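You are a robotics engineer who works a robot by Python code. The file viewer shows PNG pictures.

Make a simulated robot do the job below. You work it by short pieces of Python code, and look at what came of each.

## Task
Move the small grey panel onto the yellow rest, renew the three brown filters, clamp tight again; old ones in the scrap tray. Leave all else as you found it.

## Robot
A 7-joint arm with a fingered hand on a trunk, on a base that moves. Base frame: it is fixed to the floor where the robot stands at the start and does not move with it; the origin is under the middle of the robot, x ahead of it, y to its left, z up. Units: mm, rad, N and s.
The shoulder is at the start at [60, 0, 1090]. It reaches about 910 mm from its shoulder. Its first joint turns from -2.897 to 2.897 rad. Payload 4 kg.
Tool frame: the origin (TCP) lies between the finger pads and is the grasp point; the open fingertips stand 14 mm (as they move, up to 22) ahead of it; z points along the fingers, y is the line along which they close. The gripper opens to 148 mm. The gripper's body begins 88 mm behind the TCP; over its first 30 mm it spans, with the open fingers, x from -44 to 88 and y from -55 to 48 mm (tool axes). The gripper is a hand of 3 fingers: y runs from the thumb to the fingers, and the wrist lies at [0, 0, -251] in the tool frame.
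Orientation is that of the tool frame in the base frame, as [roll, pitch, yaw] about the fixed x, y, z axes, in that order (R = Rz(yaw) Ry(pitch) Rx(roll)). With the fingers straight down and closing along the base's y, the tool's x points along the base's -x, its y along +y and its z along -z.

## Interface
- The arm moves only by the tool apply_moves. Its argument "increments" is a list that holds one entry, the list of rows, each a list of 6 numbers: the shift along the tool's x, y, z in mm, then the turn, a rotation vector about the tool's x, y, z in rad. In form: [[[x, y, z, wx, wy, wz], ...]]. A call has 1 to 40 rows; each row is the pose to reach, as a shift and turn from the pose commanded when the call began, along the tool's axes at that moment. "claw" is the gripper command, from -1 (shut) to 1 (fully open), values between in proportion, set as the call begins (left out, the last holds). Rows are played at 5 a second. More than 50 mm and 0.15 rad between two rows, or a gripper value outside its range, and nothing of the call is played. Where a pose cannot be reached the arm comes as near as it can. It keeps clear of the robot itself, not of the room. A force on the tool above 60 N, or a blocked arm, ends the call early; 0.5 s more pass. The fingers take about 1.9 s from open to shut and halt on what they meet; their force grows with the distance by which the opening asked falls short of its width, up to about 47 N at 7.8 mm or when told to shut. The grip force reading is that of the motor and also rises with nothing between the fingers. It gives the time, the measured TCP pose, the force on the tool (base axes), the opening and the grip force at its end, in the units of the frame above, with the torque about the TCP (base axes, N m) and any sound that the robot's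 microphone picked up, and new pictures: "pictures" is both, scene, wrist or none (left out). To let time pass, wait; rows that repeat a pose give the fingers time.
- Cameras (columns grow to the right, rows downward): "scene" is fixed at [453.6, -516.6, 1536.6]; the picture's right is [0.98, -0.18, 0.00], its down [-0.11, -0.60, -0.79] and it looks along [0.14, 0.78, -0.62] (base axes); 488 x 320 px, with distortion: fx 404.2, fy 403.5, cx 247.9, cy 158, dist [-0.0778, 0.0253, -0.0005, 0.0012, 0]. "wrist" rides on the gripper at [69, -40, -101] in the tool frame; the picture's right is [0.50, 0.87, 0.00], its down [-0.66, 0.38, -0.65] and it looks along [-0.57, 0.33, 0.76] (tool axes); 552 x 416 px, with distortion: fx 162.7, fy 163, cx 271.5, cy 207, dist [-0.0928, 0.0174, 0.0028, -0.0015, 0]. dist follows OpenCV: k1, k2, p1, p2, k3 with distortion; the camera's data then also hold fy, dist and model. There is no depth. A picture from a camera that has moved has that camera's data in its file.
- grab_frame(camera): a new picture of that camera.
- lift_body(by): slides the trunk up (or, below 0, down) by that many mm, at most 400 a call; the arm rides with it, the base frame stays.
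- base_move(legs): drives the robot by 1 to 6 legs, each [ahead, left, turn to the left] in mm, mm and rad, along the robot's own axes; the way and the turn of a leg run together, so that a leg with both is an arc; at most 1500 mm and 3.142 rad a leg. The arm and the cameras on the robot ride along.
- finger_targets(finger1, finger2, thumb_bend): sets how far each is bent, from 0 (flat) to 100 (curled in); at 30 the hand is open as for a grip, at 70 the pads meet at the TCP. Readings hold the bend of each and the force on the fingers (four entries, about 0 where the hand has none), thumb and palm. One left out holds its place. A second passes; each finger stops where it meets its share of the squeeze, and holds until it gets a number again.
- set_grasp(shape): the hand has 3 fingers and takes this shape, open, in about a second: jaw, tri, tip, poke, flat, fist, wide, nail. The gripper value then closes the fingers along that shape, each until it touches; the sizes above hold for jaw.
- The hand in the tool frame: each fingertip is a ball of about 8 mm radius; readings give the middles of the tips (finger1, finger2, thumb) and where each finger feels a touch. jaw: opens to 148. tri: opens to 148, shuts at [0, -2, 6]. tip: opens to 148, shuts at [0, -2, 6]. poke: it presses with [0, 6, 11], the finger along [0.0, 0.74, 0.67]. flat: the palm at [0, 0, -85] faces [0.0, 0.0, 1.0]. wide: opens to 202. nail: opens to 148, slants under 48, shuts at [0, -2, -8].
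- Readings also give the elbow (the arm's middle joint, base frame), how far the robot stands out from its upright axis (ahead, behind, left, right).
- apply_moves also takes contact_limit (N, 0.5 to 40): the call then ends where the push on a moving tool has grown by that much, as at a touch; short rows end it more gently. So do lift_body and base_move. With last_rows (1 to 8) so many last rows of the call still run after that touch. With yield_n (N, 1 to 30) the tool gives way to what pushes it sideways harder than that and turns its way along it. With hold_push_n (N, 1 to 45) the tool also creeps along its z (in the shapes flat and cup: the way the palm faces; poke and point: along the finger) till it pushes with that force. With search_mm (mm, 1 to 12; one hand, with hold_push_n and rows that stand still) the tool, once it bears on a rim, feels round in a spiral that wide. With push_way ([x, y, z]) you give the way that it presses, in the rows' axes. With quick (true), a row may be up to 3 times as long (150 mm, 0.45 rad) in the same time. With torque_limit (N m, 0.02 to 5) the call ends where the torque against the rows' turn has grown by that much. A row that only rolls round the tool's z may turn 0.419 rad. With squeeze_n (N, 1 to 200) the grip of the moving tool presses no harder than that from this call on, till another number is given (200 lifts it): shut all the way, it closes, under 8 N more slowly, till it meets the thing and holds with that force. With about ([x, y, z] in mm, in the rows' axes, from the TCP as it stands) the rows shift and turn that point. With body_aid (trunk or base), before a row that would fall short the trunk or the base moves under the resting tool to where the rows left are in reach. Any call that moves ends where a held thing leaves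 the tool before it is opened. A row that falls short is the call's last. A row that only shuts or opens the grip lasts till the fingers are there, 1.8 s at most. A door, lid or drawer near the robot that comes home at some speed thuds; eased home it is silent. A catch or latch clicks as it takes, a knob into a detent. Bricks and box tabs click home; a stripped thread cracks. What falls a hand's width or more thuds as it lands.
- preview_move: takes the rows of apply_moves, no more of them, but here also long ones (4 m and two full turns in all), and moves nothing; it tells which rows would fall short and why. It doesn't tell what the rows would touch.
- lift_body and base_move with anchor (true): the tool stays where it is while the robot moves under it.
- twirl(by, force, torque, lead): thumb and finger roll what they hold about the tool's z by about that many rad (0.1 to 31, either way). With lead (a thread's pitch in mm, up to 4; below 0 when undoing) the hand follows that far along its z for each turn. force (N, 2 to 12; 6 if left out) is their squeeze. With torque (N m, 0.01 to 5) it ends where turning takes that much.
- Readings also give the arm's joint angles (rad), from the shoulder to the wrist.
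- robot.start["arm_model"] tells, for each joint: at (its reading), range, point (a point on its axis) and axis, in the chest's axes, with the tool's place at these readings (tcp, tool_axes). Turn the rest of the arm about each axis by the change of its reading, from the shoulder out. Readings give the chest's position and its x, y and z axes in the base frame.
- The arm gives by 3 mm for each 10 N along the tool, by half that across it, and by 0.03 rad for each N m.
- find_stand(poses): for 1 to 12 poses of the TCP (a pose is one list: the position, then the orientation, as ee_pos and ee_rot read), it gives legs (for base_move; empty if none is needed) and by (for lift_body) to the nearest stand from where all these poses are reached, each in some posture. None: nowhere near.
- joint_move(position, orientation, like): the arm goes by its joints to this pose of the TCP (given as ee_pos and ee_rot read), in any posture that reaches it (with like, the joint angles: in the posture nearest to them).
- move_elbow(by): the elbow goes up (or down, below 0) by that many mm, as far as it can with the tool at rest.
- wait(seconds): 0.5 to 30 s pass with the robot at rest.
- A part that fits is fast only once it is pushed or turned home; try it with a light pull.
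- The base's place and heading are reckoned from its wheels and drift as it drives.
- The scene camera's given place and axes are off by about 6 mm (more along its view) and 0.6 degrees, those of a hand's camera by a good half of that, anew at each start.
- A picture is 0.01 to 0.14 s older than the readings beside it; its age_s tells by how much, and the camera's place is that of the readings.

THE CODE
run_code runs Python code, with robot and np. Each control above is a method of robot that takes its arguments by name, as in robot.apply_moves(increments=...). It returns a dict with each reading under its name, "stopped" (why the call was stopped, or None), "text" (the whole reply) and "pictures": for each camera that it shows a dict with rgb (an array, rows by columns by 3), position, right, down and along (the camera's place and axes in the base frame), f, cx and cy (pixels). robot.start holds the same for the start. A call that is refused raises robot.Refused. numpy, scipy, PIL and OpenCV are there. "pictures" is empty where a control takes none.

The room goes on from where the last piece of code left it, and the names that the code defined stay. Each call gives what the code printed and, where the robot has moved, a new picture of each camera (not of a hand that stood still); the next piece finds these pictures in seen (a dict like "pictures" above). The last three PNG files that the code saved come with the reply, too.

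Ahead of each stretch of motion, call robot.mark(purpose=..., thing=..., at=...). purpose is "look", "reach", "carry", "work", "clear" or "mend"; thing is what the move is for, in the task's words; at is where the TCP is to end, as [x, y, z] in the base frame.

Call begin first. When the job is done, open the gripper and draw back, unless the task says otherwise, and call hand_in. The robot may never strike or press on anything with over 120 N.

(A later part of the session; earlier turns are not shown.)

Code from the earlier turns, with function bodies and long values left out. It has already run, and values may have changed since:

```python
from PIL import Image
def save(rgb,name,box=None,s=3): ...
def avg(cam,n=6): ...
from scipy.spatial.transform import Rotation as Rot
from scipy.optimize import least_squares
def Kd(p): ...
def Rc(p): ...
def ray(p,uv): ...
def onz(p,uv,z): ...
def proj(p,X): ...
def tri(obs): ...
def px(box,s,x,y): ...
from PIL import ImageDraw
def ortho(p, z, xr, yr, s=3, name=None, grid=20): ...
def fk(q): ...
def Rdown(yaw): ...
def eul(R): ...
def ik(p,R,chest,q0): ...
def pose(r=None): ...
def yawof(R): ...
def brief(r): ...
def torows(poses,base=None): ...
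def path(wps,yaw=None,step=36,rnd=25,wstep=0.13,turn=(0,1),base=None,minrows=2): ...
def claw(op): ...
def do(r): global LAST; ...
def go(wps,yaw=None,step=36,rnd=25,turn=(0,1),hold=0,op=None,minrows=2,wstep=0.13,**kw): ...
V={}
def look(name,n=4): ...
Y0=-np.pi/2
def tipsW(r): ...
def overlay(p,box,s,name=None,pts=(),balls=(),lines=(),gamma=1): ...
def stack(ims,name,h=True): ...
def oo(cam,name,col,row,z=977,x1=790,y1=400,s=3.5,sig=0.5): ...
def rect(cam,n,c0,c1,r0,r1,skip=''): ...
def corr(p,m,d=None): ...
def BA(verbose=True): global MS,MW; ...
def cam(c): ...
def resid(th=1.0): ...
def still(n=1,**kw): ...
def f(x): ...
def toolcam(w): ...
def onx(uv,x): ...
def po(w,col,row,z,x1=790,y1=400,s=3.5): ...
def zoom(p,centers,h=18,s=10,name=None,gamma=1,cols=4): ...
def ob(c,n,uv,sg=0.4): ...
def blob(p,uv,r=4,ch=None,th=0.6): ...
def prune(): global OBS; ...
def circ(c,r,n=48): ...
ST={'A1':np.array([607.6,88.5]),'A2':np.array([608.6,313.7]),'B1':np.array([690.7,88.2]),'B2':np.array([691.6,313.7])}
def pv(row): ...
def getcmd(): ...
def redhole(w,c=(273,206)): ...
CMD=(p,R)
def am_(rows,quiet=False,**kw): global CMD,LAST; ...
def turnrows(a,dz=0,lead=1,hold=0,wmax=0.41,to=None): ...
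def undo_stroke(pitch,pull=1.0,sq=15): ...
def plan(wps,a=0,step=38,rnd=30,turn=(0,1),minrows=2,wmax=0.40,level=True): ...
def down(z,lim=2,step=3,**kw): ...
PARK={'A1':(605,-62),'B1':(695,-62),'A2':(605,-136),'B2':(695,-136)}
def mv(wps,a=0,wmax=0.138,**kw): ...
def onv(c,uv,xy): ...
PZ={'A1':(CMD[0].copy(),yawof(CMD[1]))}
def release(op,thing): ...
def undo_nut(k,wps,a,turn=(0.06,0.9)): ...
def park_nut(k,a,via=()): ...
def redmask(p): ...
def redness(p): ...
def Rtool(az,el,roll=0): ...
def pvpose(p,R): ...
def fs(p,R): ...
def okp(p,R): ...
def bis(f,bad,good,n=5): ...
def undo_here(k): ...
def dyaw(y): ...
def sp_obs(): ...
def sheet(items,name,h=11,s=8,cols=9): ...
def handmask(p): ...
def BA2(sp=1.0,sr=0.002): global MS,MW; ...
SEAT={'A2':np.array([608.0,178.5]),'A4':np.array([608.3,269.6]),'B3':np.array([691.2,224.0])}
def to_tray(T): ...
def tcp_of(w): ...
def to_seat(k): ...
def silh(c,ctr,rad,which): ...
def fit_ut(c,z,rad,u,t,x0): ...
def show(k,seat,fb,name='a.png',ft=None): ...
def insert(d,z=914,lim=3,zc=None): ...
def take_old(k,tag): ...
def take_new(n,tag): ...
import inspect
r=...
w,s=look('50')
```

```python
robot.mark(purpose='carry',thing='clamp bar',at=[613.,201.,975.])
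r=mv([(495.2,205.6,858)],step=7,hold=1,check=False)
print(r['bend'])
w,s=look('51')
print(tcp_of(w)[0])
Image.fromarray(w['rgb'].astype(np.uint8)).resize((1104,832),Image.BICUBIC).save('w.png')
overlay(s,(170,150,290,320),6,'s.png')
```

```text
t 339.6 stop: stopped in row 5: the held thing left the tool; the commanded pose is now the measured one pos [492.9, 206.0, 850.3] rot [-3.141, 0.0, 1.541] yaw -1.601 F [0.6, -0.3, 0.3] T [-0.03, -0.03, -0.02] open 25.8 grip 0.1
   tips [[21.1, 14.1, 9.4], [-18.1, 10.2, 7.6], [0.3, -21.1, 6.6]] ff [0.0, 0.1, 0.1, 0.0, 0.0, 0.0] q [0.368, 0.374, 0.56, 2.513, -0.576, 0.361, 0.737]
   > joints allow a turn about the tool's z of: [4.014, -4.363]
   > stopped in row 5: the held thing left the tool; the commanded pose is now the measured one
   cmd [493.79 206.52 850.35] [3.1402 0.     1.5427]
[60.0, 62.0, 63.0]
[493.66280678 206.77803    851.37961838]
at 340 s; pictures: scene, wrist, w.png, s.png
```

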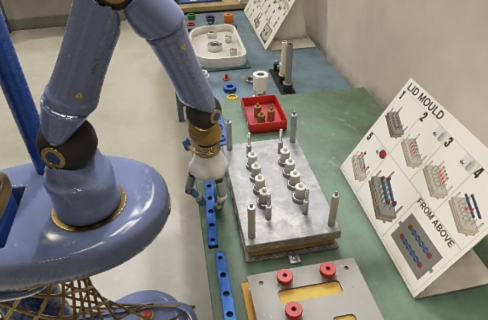

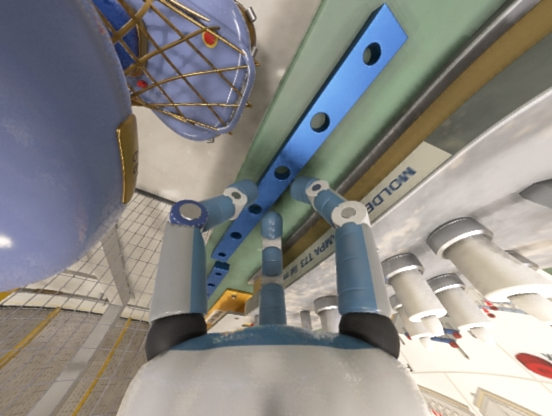

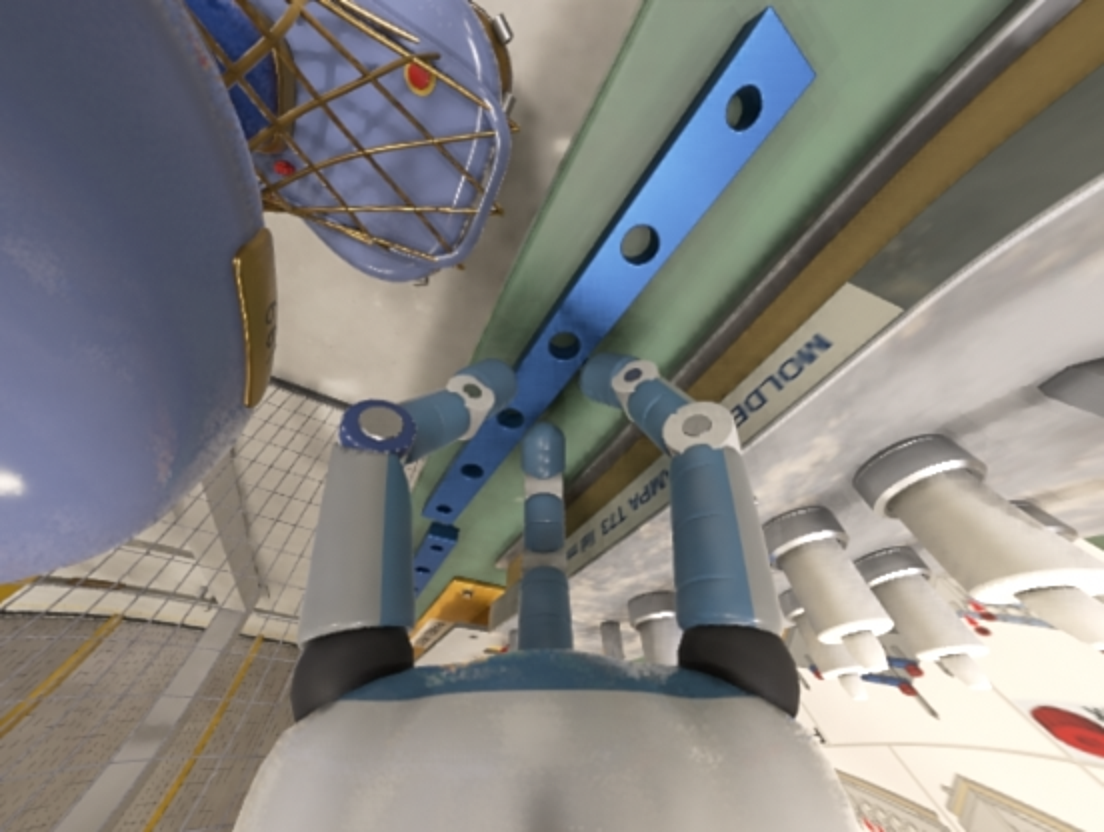

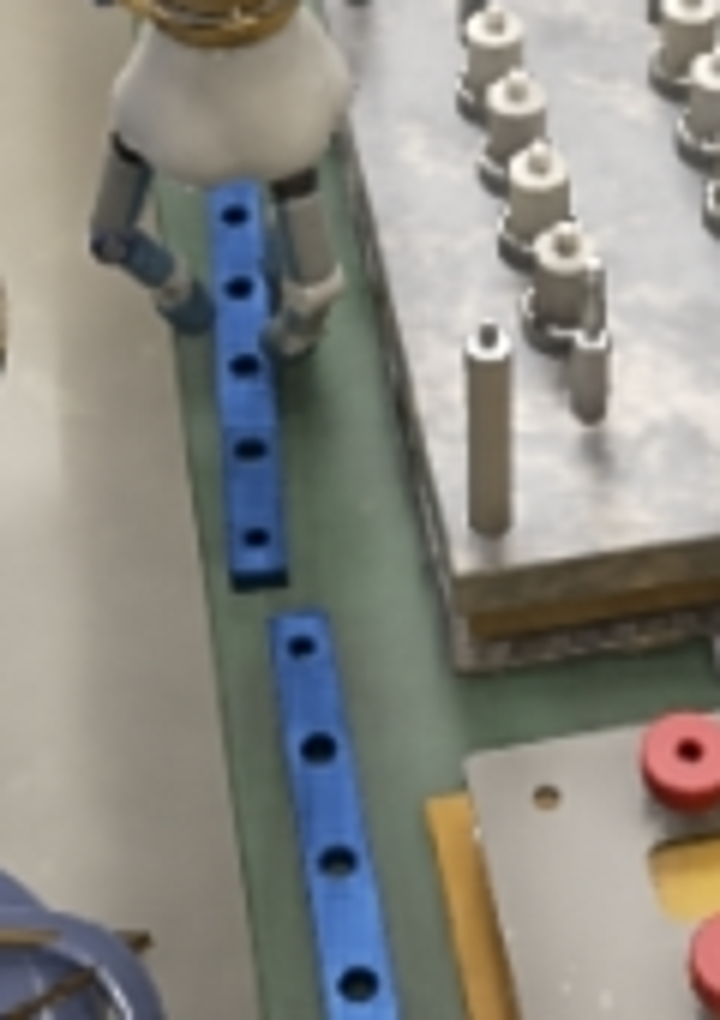

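```python
for k,(w,s) in V.items():
    r=w.get('r')
    if r and r['grip_force']>0.5: print(k,r['t'],r['ee_pos'],'op',r['opening'],'g',r['grip_force'],r['bend'],r['fingertips'],r['finger forces'],r.get('touch'))
w,s=V['51'];c=cam(w)
for uv in [(743,107),(639,244),(564,345),(509,417),(471,471),(443,509)]:
    print(onz(c,(uv[0]/2-.5,uv[1]/2-.5),833.5).round(1))
w,s=V['49'];c=cam(w)
for uv in [(759,84),(642,246),(562,359),(508,436),(470,491),(443,529)]:
    print(onz(c,(uv[0]/2-.5,uv[1]/2-.5),833.5).round(1))
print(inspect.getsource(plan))
```

```text
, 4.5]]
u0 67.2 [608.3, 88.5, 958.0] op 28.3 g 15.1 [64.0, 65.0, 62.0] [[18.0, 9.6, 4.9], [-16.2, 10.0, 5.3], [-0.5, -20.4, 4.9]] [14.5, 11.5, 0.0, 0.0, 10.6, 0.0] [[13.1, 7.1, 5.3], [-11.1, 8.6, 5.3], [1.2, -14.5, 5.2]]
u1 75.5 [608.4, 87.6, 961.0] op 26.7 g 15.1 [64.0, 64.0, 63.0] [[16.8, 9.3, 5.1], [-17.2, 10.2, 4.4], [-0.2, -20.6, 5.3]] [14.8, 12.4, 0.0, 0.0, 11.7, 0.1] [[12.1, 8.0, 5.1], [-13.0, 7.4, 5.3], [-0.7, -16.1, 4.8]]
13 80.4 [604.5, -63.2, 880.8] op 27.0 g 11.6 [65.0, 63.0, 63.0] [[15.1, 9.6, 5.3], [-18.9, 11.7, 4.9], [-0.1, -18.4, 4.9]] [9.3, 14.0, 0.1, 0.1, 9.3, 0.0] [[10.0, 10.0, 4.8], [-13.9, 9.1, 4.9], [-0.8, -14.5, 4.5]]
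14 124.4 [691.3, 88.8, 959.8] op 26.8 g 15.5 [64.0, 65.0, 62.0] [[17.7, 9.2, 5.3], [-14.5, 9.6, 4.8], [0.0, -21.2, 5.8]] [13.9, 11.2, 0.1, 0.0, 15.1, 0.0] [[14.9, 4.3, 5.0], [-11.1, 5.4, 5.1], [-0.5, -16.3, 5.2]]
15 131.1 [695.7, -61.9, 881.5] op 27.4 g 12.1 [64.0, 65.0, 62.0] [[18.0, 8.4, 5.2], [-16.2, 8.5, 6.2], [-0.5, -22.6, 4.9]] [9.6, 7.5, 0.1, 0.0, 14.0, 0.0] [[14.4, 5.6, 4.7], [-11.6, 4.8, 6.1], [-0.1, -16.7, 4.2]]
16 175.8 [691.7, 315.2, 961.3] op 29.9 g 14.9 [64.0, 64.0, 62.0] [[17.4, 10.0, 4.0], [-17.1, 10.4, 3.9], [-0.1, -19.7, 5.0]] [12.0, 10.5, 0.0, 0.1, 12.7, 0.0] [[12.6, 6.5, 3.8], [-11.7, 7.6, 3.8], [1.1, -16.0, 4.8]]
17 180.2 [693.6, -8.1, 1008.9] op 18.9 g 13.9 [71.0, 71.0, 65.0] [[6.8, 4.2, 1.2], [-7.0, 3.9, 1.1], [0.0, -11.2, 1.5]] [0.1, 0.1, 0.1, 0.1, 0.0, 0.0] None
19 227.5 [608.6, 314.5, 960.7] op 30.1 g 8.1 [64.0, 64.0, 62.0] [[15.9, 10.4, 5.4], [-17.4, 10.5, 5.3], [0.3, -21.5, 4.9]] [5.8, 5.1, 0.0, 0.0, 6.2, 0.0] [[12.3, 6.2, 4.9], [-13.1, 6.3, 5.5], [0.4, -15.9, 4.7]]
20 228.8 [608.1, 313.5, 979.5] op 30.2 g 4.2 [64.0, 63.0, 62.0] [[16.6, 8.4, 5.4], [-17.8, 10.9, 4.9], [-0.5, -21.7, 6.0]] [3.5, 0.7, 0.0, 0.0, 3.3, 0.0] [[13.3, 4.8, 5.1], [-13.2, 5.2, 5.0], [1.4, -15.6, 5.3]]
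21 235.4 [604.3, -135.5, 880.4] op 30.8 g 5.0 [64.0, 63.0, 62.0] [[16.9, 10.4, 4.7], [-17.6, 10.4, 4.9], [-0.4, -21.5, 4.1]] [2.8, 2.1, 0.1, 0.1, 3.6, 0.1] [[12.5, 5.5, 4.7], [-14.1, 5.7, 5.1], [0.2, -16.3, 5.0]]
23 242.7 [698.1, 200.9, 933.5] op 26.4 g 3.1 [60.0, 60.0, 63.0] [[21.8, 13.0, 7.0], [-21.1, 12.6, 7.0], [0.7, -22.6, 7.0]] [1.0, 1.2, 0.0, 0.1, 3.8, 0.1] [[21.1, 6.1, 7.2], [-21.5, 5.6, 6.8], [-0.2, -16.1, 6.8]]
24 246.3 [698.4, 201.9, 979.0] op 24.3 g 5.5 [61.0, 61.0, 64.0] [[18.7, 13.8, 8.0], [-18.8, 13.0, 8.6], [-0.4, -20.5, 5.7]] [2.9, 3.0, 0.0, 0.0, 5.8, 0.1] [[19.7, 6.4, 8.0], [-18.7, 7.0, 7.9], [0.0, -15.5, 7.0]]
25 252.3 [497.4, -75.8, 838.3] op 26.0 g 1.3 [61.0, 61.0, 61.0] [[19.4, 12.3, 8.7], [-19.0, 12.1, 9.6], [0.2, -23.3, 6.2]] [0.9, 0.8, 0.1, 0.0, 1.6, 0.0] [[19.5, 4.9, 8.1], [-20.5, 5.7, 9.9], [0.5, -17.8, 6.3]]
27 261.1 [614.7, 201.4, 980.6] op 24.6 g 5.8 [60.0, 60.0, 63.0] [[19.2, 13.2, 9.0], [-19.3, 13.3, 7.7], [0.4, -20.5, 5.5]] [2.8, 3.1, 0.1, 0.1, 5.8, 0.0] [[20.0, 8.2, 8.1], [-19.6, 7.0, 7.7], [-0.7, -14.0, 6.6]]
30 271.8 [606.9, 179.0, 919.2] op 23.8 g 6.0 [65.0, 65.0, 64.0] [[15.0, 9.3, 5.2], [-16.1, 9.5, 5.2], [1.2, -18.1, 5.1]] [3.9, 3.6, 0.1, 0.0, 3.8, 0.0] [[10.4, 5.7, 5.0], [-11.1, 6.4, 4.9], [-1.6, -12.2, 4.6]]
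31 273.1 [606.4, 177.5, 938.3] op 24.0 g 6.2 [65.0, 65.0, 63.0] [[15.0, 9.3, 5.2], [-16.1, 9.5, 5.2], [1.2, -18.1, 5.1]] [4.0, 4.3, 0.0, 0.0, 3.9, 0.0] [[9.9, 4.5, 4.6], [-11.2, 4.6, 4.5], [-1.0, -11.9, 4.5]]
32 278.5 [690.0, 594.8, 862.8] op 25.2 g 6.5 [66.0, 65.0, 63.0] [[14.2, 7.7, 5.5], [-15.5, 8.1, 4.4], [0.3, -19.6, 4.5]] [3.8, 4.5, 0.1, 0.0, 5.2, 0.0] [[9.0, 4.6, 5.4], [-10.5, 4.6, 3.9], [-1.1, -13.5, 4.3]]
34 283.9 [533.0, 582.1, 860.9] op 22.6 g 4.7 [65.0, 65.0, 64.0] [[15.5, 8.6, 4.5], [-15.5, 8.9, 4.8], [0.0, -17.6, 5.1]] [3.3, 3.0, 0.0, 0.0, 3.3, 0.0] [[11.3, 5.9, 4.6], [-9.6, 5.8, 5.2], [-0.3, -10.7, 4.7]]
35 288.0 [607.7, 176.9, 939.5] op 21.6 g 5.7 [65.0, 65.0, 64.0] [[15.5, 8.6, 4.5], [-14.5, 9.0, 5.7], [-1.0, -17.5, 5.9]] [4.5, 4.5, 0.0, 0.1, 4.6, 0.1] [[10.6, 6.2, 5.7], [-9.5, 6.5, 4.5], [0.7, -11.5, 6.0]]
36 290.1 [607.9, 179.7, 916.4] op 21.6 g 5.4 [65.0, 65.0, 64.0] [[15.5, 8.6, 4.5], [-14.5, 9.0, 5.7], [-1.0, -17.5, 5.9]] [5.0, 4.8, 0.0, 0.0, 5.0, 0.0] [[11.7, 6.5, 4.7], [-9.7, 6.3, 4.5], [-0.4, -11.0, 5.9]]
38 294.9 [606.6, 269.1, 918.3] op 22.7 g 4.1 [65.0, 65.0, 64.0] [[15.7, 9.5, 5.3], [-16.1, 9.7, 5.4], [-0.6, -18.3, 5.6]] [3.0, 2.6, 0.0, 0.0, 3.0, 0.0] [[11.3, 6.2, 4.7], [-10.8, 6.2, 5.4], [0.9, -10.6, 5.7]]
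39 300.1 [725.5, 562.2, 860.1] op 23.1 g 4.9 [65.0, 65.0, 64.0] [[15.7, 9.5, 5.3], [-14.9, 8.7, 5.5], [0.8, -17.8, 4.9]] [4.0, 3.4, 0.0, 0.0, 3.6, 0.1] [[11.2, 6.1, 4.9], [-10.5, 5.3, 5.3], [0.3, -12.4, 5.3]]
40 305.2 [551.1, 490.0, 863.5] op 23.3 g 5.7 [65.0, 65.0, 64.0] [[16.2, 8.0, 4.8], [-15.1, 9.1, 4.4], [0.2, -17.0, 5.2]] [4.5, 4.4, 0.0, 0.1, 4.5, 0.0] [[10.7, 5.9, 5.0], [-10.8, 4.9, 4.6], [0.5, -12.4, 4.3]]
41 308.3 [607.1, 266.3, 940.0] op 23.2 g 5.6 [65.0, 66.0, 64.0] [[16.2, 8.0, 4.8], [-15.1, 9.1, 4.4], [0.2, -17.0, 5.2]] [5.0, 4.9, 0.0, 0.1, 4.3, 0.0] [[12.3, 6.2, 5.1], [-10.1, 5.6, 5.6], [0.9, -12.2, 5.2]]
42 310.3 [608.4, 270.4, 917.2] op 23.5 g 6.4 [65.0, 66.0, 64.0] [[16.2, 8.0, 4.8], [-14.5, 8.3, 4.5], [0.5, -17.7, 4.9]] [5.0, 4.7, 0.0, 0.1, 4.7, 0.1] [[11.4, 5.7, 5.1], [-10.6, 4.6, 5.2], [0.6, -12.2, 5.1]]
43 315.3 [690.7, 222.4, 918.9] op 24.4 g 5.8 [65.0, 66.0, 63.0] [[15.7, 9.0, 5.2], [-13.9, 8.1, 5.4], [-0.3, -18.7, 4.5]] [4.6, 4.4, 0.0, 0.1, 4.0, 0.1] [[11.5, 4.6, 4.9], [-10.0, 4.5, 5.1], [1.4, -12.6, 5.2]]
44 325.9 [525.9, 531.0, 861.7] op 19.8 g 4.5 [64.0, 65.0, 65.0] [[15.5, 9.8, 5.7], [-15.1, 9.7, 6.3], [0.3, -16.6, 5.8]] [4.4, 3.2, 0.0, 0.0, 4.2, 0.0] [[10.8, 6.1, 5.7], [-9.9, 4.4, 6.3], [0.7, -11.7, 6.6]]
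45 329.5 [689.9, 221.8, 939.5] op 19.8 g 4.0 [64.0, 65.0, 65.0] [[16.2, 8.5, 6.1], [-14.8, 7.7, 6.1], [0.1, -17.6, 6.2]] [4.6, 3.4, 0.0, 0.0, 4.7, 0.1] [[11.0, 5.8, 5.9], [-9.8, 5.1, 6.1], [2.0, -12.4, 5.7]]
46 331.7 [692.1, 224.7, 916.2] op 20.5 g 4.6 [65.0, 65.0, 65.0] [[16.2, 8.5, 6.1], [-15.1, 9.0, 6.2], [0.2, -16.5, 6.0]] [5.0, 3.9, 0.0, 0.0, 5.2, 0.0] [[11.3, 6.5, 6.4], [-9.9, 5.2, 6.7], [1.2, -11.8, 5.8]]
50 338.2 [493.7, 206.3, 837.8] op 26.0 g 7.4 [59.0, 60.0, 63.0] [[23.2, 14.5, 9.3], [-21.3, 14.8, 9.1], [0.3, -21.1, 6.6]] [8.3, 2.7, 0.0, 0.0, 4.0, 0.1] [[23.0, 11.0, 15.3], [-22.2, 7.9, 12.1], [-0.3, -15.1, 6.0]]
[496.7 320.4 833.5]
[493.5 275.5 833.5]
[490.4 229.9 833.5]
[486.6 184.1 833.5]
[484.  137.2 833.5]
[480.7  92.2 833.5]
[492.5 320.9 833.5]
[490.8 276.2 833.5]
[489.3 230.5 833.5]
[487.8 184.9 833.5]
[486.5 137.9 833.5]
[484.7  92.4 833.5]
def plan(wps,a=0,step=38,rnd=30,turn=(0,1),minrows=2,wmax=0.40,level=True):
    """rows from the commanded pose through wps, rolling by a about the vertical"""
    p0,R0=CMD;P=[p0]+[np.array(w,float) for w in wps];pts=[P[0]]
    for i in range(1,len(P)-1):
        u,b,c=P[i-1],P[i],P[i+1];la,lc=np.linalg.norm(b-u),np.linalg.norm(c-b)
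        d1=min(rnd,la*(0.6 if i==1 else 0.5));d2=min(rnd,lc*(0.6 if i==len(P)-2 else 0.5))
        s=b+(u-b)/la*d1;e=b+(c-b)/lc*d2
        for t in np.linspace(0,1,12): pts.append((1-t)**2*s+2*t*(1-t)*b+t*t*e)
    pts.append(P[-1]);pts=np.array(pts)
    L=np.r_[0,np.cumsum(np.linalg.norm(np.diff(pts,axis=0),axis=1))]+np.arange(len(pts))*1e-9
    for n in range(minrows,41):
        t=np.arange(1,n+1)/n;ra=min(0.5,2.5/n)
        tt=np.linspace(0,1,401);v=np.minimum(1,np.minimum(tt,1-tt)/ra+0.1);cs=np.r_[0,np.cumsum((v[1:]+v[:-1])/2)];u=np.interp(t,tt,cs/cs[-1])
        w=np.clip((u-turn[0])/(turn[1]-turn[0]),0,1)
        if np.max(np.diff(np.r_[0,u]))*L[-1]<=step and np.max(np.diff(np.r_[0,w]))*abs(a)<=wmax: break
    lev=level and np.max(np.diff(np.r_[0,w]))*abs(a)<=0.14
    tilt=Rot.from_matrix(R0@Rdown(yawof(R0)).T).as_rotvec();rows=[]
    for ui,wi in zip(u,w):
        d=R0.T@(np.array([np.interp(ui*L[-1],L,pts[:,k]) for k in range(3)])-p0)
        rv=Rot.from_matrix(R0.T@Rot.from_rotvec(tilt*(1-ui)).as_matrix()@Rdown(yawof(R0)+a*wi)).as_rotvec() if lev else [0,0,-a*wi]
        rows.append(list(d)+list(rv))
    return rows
at 340 s; pictures: none, as the robot has not moved
```

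```python
robot.mark(purpose='mend',thing='clamp bar',at=[495.3,205.6,836.3])
Rt=Rdown(Y0-0.068)
r=am_(torows([((495.3,205.6,850),Rt),((495.3,205.6,846),Rt),((495.3,205.6,840),Rt),((495.3,205.6,836.3),Rt)],CMD),claw=claw(46))
w,s=look('52');print(tcp_of(w)[0],r['bend'])
if abs(r['contact_force'][2])<2.5:
    r=am_([[0]*6]*3,claw=claw(24),squeeze_n=9)
    print(r['bend'])
    w,s=look('53');print(tcp_of(w)[0])
Image.fromarray(w['rgb'].astype(np.uint8)).resize((1104,832),Image.BICUBIC).save('w.png')
```

```text
t 340.8 stop: None pos [495.2, 205.9, 836.5] rot [-3.141, -0.004, 1.506] yaw -1.636 F [0.6, 0.5, 0.3] T [-0.02, -0.03, -0.02] open 46.2 grip 0.0
   tips [[26.5, 15.5, 5.6], [-27.5, 15.2, 6.9], [0.3, -31.8, 6.1]] ff [0.1, 0.0, 0.1, 0.1, 0.0, 0.0] q [0.291, 0.417, 0.473, 2.508, -0.634, 0.316, 0.82]
   > joints allow a turn about the tool's z of: [4.014, -4.363]
   cmd [495.3 205.6 836.3] [-3.1416  0.      1.5028]
[495.32582488 205.9657916  836.98400467] [58.0, 58.0, 58.0]
t 342.3 stop: None pos [494.9, 205.8, 836.5] rot [-3.141, -0.004, 1.506] yaw -1.636 F [-1.6, -0.3, 0.0] T [0.0, 0.01, -0.02] open 28.8 grip 9.5
   tips [[12.2, 10.0, 4.3], [-11.8, 9.7, 2.0], [-0.7, -22.8, 5.5]] ff [4.4, 4.4, 0.1, 0.0, 9.0, 0.0] q [0.291, 0.417, 0.473, 2.51, -0.634, 0.316, 0.82]
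   > mean force: [0.01, -0.03, 0.14]
   > touch: [[13.7, 4.8, 2.5], [-12.8, 4.6, 2.6], [-0.2, -16.2, 5.9]]
   > joints allow a turn about the tool's z of: [4.014, -4.363]
   cmd [495.3 205.6 836.3] [-3.1416  0.      1.5028]
[67.0, 67.0, 62.0]
[495.02988913 205.95086941 836.99597748]
at 342 s; pictures: scene, wrist, w.png
```

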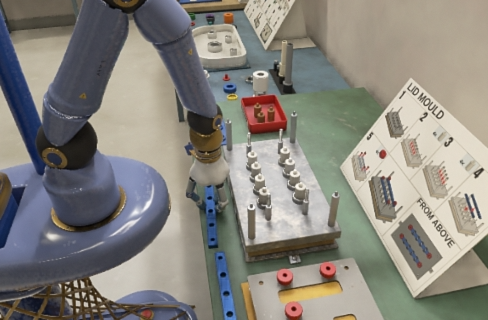

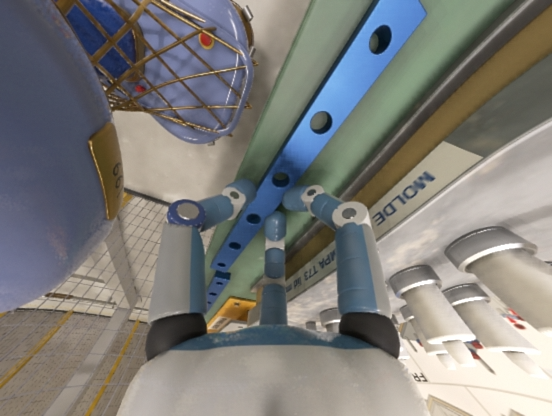

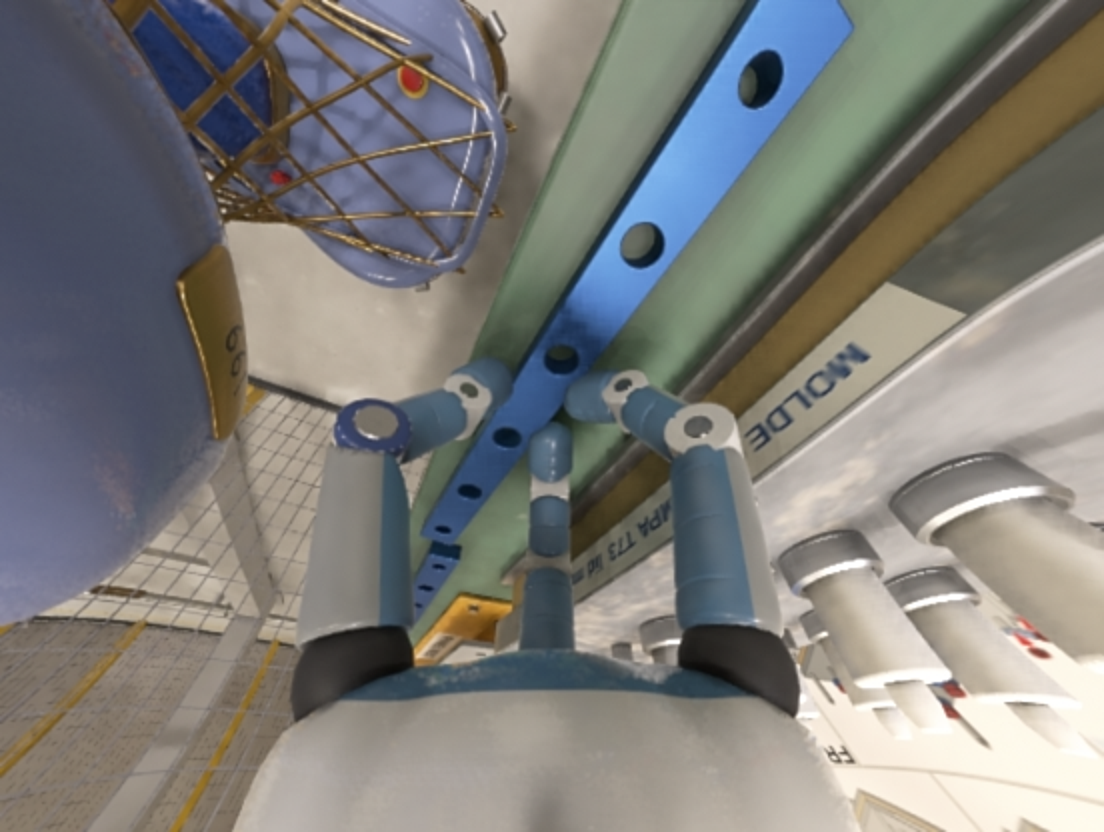

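```python
robot.mark(purpose='carry',thing='clamp bar',at=[614.,201.,975.])
r=mv([(495.3,205.6,862)],step=8,hold=1,check=False)
print(r['bend'])
w,s=look('54')
print(tcp_of(w)[0])
Image.fromarray(w['rgb'].astype(np.uint8)).resize((1104,832),Image.BICUBIC).save('w.png')
overlay(s,(170,150,290,320),6,'s.png')
```

```text
t 344.0 stop: None pos [493.6, 205.5, 861.7] rot [3.14, -0.002, 1.506] yaw -1.636 F [-0.6, 0.5, -2.3] T [-0.02, 0.01, -0.03] open 25.8 grip 9.2
   tips [[9.7, 11.0, 2.7], [-9.4, 9.6, 2.8], [-0.4, -22.5, 6.1]] ff [3.9, 4.3, 0.0, 0.0, 7.5, 0.0] q [0.412, 0.335, 0.604, 2.51, -0.501, 0.396, 0.698]
   > touch: [[9.6, 6.5, 11.6], [-10.0, 4.7, 11.6], [0.5, -15.9, 6.7]]
   > joints allow a turn about the tool's z of: [4.014, -4.363]
   cmd [495.3 205.6 862. ] [-3.1416  0.      1.5028]
[68.0, 68.0, 62.0]
[494.65153645 205.89130991 862.84571862]
at 344 s; pictures: scene, wrist, w.png, s.png
```

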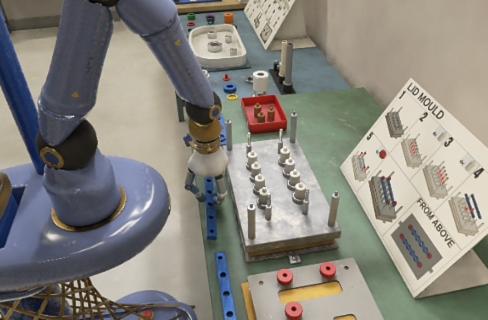

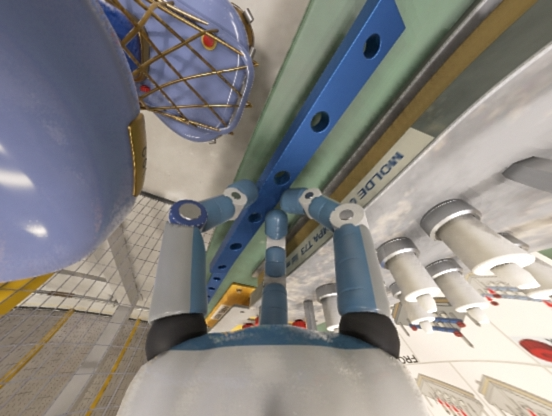

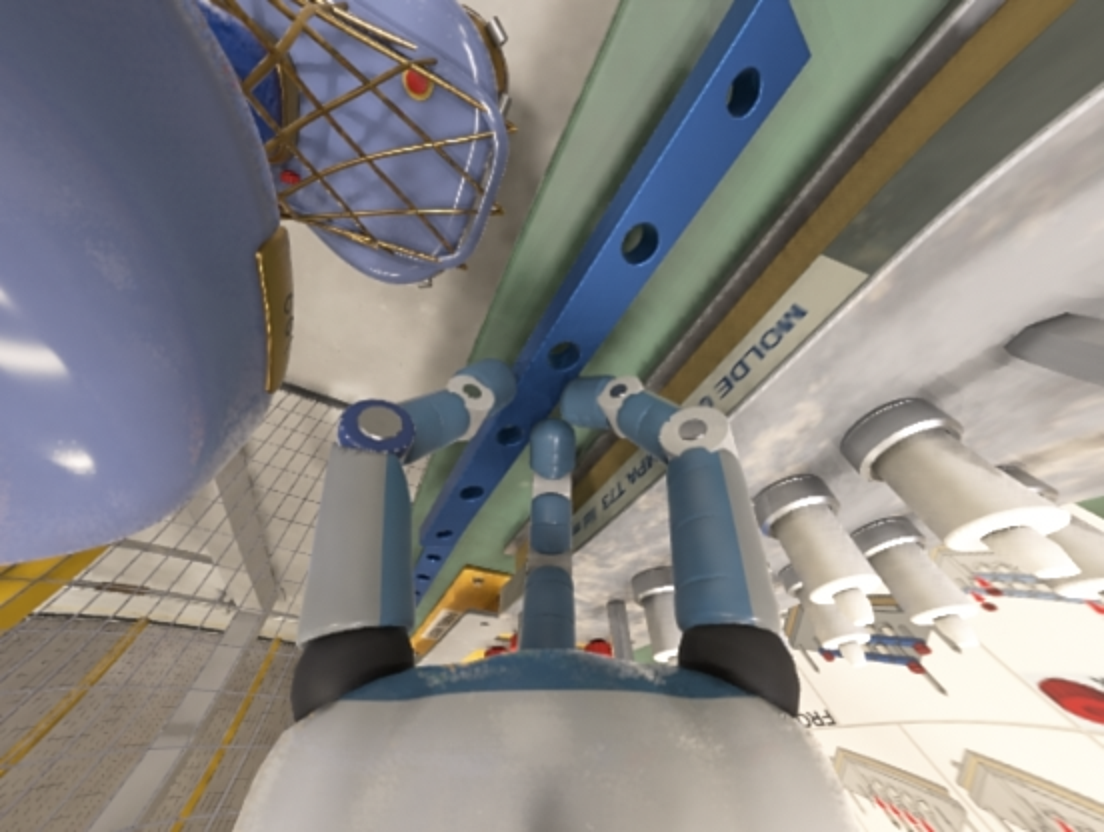

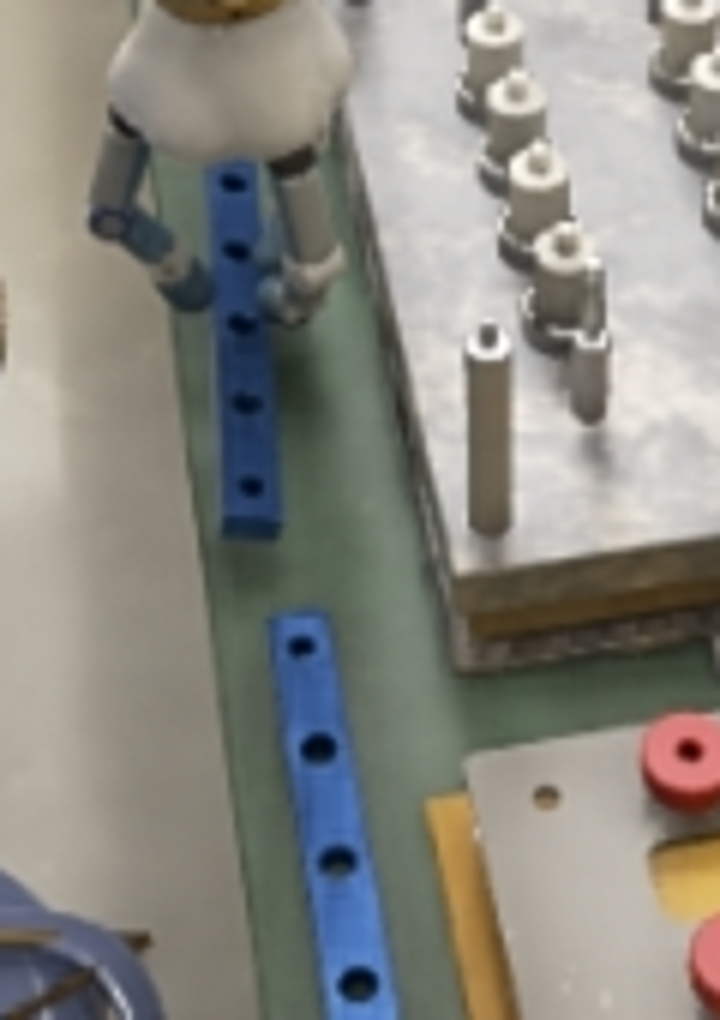

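```python
robot.mark(purpose='mend',thing='clamp bar',at=[495.3,205.6,840.])
r=mv([(495.3,205.6,840)],step=7,check=False,contact_limit=3)
r=am_([[0]*6]*2,claw=claw(48))
w,s=look('55')
print(tcp_of(w)[0])
Image.fromarray(w['rgb'].astype(np.uint8)).resize((1104,832),Image.BICUBIC).save('w.png')
stack([overlay(V[k][0],(190,0,440,320),3) for k in ('24','27')],'old.png')
```

```text
t 346.0 stop: stopped in row 6: the force on the tool changed by as much as was asked; the commanded pose now lies on the row's line, as far along as the tool got pos [495.8, 204.8, 840.9] rot [-3.141, -0.004, 1.506] yaw -1.636 F [0.2, -0.2, -1.9] T [-0.01, 0.02, 0.01] open 25.8 grip 9.5
   tips [[9.7, 11.0, 2.7], [-9.4, 9.6, 2.8], [0.4, -21.1, 6.2]] ff [3.7, 4.6, 0.0, 0.0, 7.5, 0.0] q [0.314, 0.4, 0.496, 2.51, -0.6, 0.332, 0.789]
   > touch: [[10.5, 6.3, 10.9], [-10.4, 4.7, 11.0], [-0.2, -16.4, 6.9]]
   > joints allow a turn about the tool's z of: [4.014, -4.363]
   > stopped in row 6: the force on the tool changed by as much as was asked; the commanded pose now lies on the row's line, as far along as the tool got
   cmd [495.43 205.71 841.64] [-3.1416 -0.0011  1.5021]
t 347.1 stop: None pos [495.8, 204.9, 840.6] rot [-3.141, -0.004, 1.506] yaw -1.636 F [0.8, -0.9, 0.6] T [0.04, -0.02, -0.01] open 49.1 grip 0.0
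   tips [[27.8, 16.0, 5.3], [-27.9, 16.2, 5.7], [0.3, -32.1, 6.3]] ff [0.0, 0.1, 0.0, 0.0, 0.1, 0.1] q [0.312, 0.4, 0.496, 2.508, -0.602, 0.332, 0.789]
   > mean force: [0.17, 0.12, -0.63]
   > joints allow a turn about the tool's z of: [4.014, -4.363]
   cmd [495.43 205.71 841.64] [-3.1416 -0.0011  1.5021]
[496.22076553 205.09110964 841.99977429]
at 347 s; pictures: scene, wrist, w.png, old.png
```

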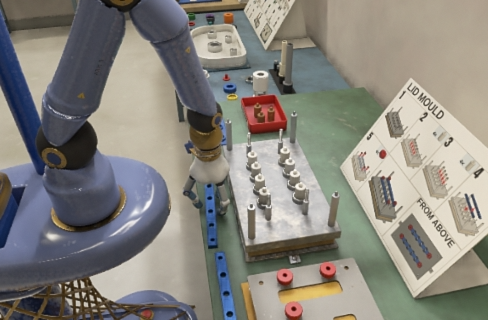

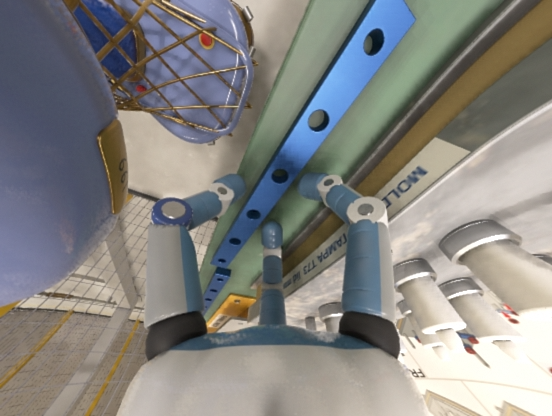

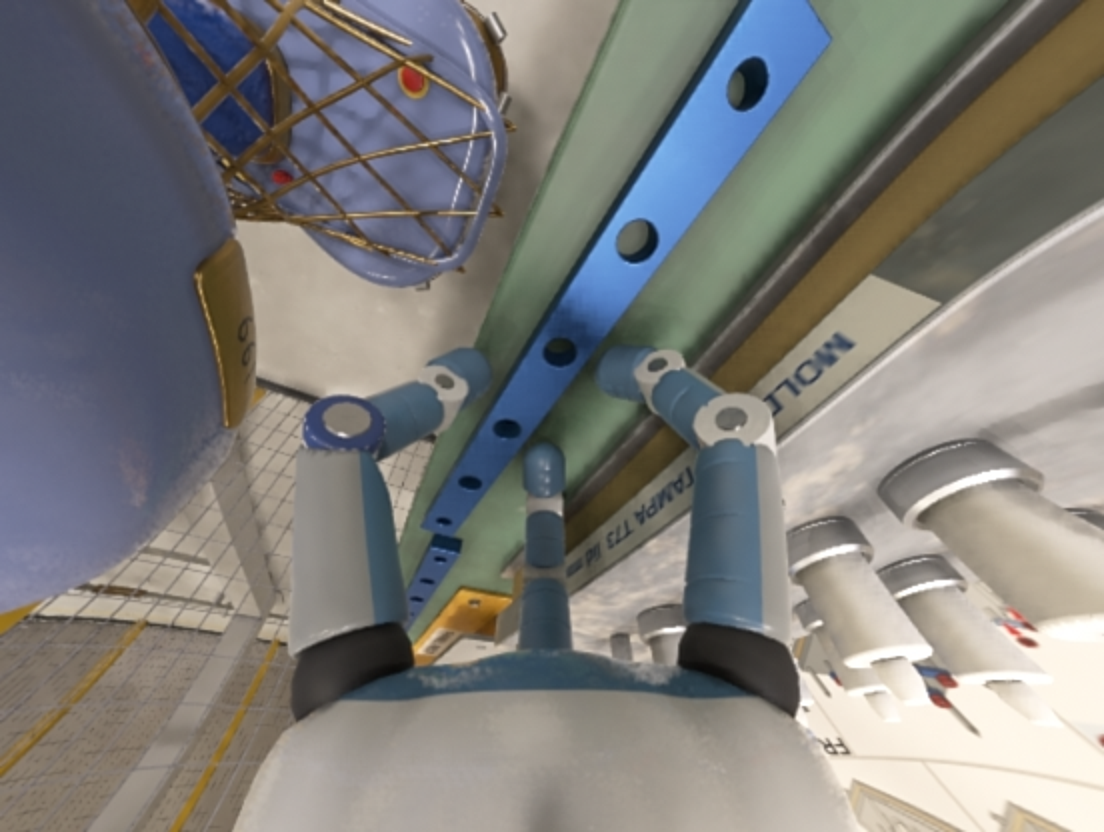

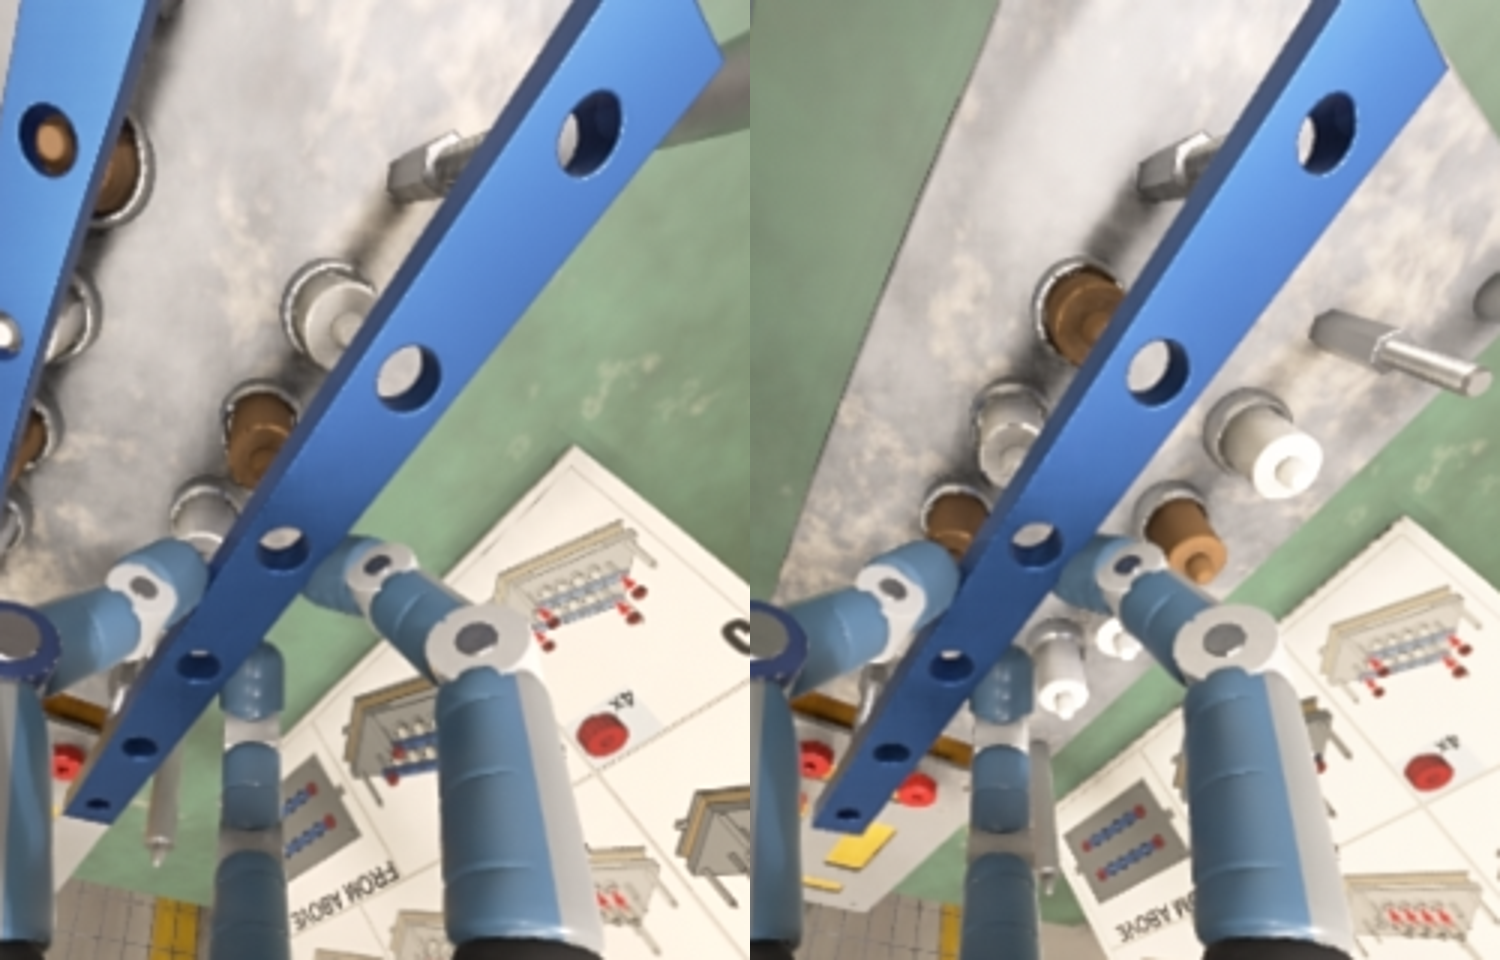

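```python
from scipy.ndimage import map_coordinates, gaussian_filter
BD=dict(L=129.,W=11.,H=12.,S=113.05,p=45.7,rs=5.,rf=6.5)
def barpts(D=BD):
    P=[];T=[];K=[]
    def seg(a,b,n,k):
        a=np.array(a,float);b=np.array(b,float)
        for t in np.linspace(0.04,0.96,n): P.append(a+(b-a)*t);T.append((b-a)/np.linalg.norm(b-a));K.append(k)
    L,W,H=D['L'],D['W'],D['H']
    seg((-W,-L,0),(-W,L,0),70,'tl');seg((W,-L,0),(W,L,0),70,'tr');seg((-W,-L,-H),(-W,L,-H),70,'bl')
    seg((-W,L,0),(W,L,0),16,'e+');seg((-W,-L,0),(W,-L,0),8,'e-')
    for u,r,n in [(D['S'],D['rs'],24),(1.5*D['p'],D['rf'],24),(.5*D['p'],D['rf'],20),(-.5*D['p'],D['rf'],14),(-1.5*D['p'],D['rf'],10),(-D['S'],D['rs'],8)]:
        for t in np.arange(n)*2*np.pi/n: P.append((r*np.cos(t),u+r*np.sin(t),0));T.append((-np.sin(t),np.cos(t),0));K.append('h')
    return np.array(P),np.array(T),np.array(K)
def barX(x,P): return Rot.from_rotvec(x[3:6]).apply(P)+x[:3]
def fingermask(w,c,uv):
    # finger links as balls from the tips upward/outward
    p,R=tcp_of(c);ok=np.ones(len(uv),bool)
    for t in np.array(w['r']['fingertips']):
        d=np.r_[t[:2]/np.linalg.norm(t[:2]),0]
        for s_,h,rad in [(0,0,9.5),(6,-8,10),(12,-18,11),(22,-30,12),(34,-44,14)]:
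            X=p+R@(t+d*s_+[0,0,h]);u=proj(c,X)[0];rr=c['f']*rad/np.linalg.norm(X-c['position'])*1.12
            ok&=np.linalg.norm(uv-u,axis=1)>rr
    return ok
def fitbar(w,x0,free=(0,1,2,3,4,5),D=BD,name=None,rng=(4,3,2,1.5,1.5,1.5),verbose=True):
    c=cam(w);im=np.stack([gaussian_filter(w['rgb'][...,k].astype(float),0.5) for k in range(3)],-1)
    P,T,K=barpts(D);x=np.array(x0,float);free=list(free)
    for R_ in rng:
        uv=proj(c,barX(x,P));t=proj(c,barX(x,P+0.2*T))-uv;t/=np.linalg.norm(t,axis=1)[:,None];n=np.c_[-t[:,1],t[:,0]]
        ok=fingermask(w,c,uv)&(uv[:,0]>4)&(uv[:,0]<547)&(uv[:,1]>4)&(uv[:,1]<411)
        ss=np.arange(-R_-0.5,R_+0.51,0.1);Q=uv[:,None]+ss[None,:,None]*n[:,None]
        I=np.stack([map_coordinates(im[...,k],[Q[...,1],Q[...,0]],order=3,mode='nearest') for k in range(3)],-1)
        G=np.linalg.norm(I[:,10:]-I[:,:-10],axis=2);sm=(ss[10:]+ss[:-10])/2
        j=(G*np.exp(-0.5*(sm/(R_*1.2))**2)).argmax(1);g=G[np.arange(len(j)),j];ok&=(g>7)&(j>0)&(j<len(sm)-1)
        M=uv+sm[j][:,None]*n
        def f(z):
            y=x.copy();y[free]=z;return ((proj(c,barX(y,P[ok]))-M[ok])*n[ok]).sum(1)
        s=least_squares(f,x[free],loss='soft_l1',f_scale=0.3,x_scale=np.array([1,1,1,.01,.05,.01])[free]);x[free]=s.x
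    if verbose: print('bar',x[:3].round(2),'pitch(about x) %.3f roll(about y) %.3f yaw %.4f'%tuple(x[3:]),'n',ok.sum(),'rms %.2f'%np.sqrt(np.mean(s.fun**2)),{k:round(float(np.median(s.fun[K[ok]==k])),2) for k in set(K[ok])})
    if name is not None:
        box=(190,0,440,320);o=overlay(w,box,3);dr=ImageDraw.Draw(o)
        for (u,v),k in zip(proj(c,barX(x,P)),ok):
            a=((u+.5-box[0])*3,(v+.5-box[1])*3);dr.ellipse([a[0]-1,a[1]-1,a[0]+1,a[1]+1],fill=(0,255,0) if k else (255,0,0))
        name.append(o)
    return x
def inhand(w,x):
    p,R=tcp_of(cam(w));Rb=Rot.from_rotvec(x[3:6]).as_matrix()
    Rl=Rdown(Y0)
    return R.T@(x[:3]-p),Rot.from_matrix(Rl@R.T@Rb).as_rotvec()
ims=[]
for k,x0 in [('55',(488,206,833.5,0,0,-0.075)),('24',(692,201,978,0,0,0)),('27',(608.5,201,979,0,0,0))]:
    x=fitbar(V[k][0],x0,name=ims);print(k,tcp_of(cam(V[k][0]))[0].round(1),[a.round(3) for a in inhand(V[k][0],x)])
stack(ims,'fit.png')
```

```text
bar [489.85 206.37 833.3 ] pitch(about x) -0.007 roll(about y) -0.002 yaw -0.0722 n 317 rms 0.35 {np.str_('h'): 0.1, np.str_('tr'): 0.3, np.str_('tl'): -0.19, np.str_('e-'): -0.11, np.str_('e+'): -0.08, np.str_('bl'): -0.2}
55 [493.4 210.8 840.8] [array([-4.712, -3.265,  7.49 ]), array([-0.009,  0.   , -0.002])]
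bar [693.37 202.5  978.72] pitch(about x) -0.014 roll(about y) 0.020 yaw 0.0196 n 192 rms 0.64 {np.str_('h'): 0.29, np.str_('tr'): 0.36, np.str_('tl'): -0.09, np.str_('e-'): -0.06, np.str_('e+'): 0.62, np.str_('bl'): -0.07}
24 [696.  207.7 978.1] [array([-5.193, -2.548, -0.578]), array([-0.014,  0.022,  0.026])]
bar [608.3  199.26 983.99] pitch(about x) -0.008 roll(about y) -0.244 yaw 0.0082 n 216 rms 0.53 {np.str_('h'): 0.13, np.str_('tr'): -0.45, np.str_('tl'): 0.15, np.str_('e-'): 0.86, np.str_('e+'): 0.35, np.str_('bl'): -0.0}
27 [611.3 208.6 981. ] [array([-9.377, -2.952, -3.035]), array([-0.008, -0.242,  0.016])]
at 347 s; pictures: none, as the robot has not moved
```

```python
def fingermask(w,c,uv):
    p,R=tcp_of(w);ok=np.ones(len(uv),bool)
    for t in np.array(w['r']['fingertips']):
        d=np.r_[t[:2]/np.linalg.norm(t[:2]),0]
        for s_,h,rad in [(0,0,9.5),(6,-8,10),(12,-18,11),(22,-30,12),(34,-44,14)]:
            X=p+R@(t+d*s_+[0,0,h]);u=proj(c,X)[0];rr=c['f']*rad/np.linalg.norm(X-c['position'])*1.12
            ok&=np.linalg.norm(uv-u,axis=1)>rr
    return ok
def inhand(w,x):
    p,R=tcp_of(w);Rb=Rot.from_rotvec(x[3:6]).as_matrix()
    return R.T@(x[:3]-p),Rot.from_matrix(Rdown(Y0)@R.T@Rb).as_rotvec()
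def barinit(w,uvs,x0):
    c=cam(w);D=BD;P=np.array([(0,u,0) for u in (D['S'],1.5*D['p'],.5*D['p'],-.5*D['p'],-1.5*D['p'],-D['S'])][:len(uvs)])
    def f(z): return np.r_[(proj(c,barX(z,P))-np.array(uvs)).ravel(),z[4]*100]
    return least_squares(f,np.array(x0,float)).x
ims=[]
box=(190,0,440,320)
for k,x0,uvs in [('55',(488,206,833.5,0,0,-0.075),None),('24',(692,201,978,0,0,0),[(590,134),(408,379),(283,548),(198,666),(139,747),(98,803)]),('27',(608.5,201,979,0,0,0),[(577,133),(407,372),(287,544),(200,667),(141,753),(99,813)])]:
    w=V[k][0]
    if uvs: x0=barinit(w,[px(box,3,*u) for u in uvs],x0);print('init',x0.round(3))
    x=fitbar(w,x0,name=ims,rng=(3,2,2,1.5,1.5,1.5));print(k,tcp_of(w)[0].round(1),[a.round(3) for a in inhand(w,x)])
stack(ims,'barfit.png')
```

```text
bar [489.85 206.37 833.27] pitch(about x) -0.007 roll(about y) -0.001 yaw -0.0722 n 325 rms 0.34 {np.str_('h'): 0.1, np.str_('tr'): 0.3, np.str_('tl'): -0.2, np.str_('e-'): -0.16, np.str_('e+'): -0.07, np.str_('bl'): -0.2}
55 [496.2 205.1 842. ] [array([ 0.861, -6.45 ,  8.725]), array([-0.007, -0.001, -0.008])]
init [695.299 203.362 979.04   -0.013   0.     -0.011]
bar [695.95 203.25 978.81] pitch(about x) -0.016 roll(about y) 0.074 yaw -0.0114 n 284 rms 0.38 {np.str_('h'): 0.2, np.str_('tr'): 0.2, np.str_('tl'): -0.0, np.str_('e-'): 0.0, np.str_('e+'): 0.05, np.str_('bl'): -0.4}
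24 [699.1 202.1 979.4] [array([ 1.109, -3.171,  0.54 ]), array([-0.014,  0.074, -0.01 ])]
init [611.141 205.195 981.809  -0.053   0.     -0.007]
bar [611.82 205.13 981.56] pitch(about x) -0.056 roll(about y) 0.094 yaw -0.0100 n 284 rms 0.35 {np.str_('h'): 0.2, np.str_('tr'): 0.3, np.str_('tl'): -0.09, np.str_('e-'): -0.09, np.str_('e+'): -0.0, np.str_('bl'): -0.4}
27 [614.5 203.1 982.2] [array([ 2.053, -2.68 ,  0.618]), array([-0.056,  0.095, -0.008])]
at 347 s; pictures: none, as the robot has not moved
```

```python
robot.mark(purpose='mend',thing='clamp bar',at=[495.,206.5,837.4])
def Rbar(yaw,tilt): return Rot.from_euler('z',yaw).as_matrix()@Rot.from_euler('y',tilt).as_matrix()@Rdown(Y0)
Rt=Rbar(-0.068,-0.04)
r=am_(torows([((495.0,206.5,839),Rt),((495.0,206.5,837.4),Rt)],CMD),claw=claw(44),squeeze_n=10)
w,s=look('56');print(tcp_of(w)[0])
x=fitbar(w,(489.85,206.37,833.3,0,0,-0.072));print([a.round(3) for a in inhand(w,x)])
p,R=tcp_of(w);print('tips world',(np.array(r['fingertips'])@R.T+p).round(1))
```

```text
t 348.0 stop: None pos [494.5, 206.6, 836.9] rot [3.106, 0.003, 1.506] yaw -1.636 F [-0.3, -0.5, -0.4] T [0.02, 0.02, 0.02] open 42.7 grip 0.0
   tips [[21.7, 12.7, 4.8], [-21.8, 13.6, 3.7], [-0.2, -28.2, 5.3]] ff [0.1, 0.0, 0.1, 0.1, 0.0, 0.0] q [0.225, 0.389, 0.415, 2.538, -0.67, 0.267, 0.874]
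   > joints allow a turn about the tool's z of: [4.014, -4.538]
   cmd [495.  206.5 837.4] [ 3.1016 -0.      1.5028]
[495.46814677 207.14165511 838.28084646]
bar [489.85 207.19 833.54] pitch(about x) -0.007 roll(about y) -0.000 yaw -0.0727 n 309 rms 0.36 {np.str_('h'): 0.1, np.str_('tr'): 0.3, np.str_('tl'): -0.2, np.str_('e-'): -0.0, np.str_('e+'): -0.1, np.str_('bl'): -0.3}
[array([-0.298, -5.768,  4.539]), array([-0.002,  0.034, -0.007])]
tips world [[509.7 227.9 833.8]
 [507.7 184.5 835.2]
 [467.5 208.7 832. ]]
at 348 s; pictures: scene, wrist
```

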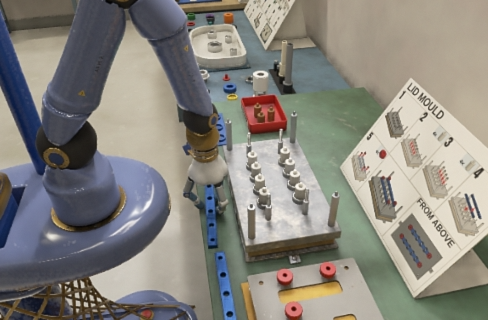

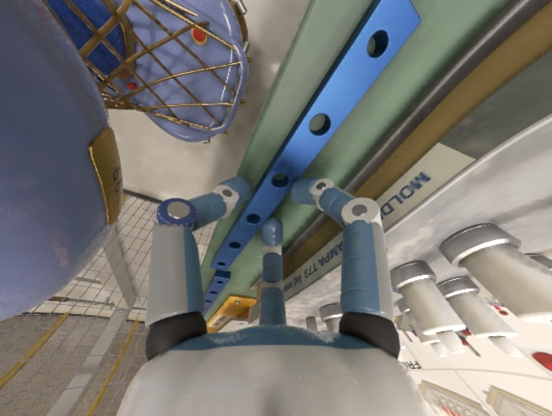

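```python
g=robot.grab_frame(camera='wrist');print(g['text'])
stack([overlay(V[k][0],(190,140,390,280),4) for k in ('52','56')],'cmp.png')
```

```text
taken
at 348 s; pictures: cmp.png
```

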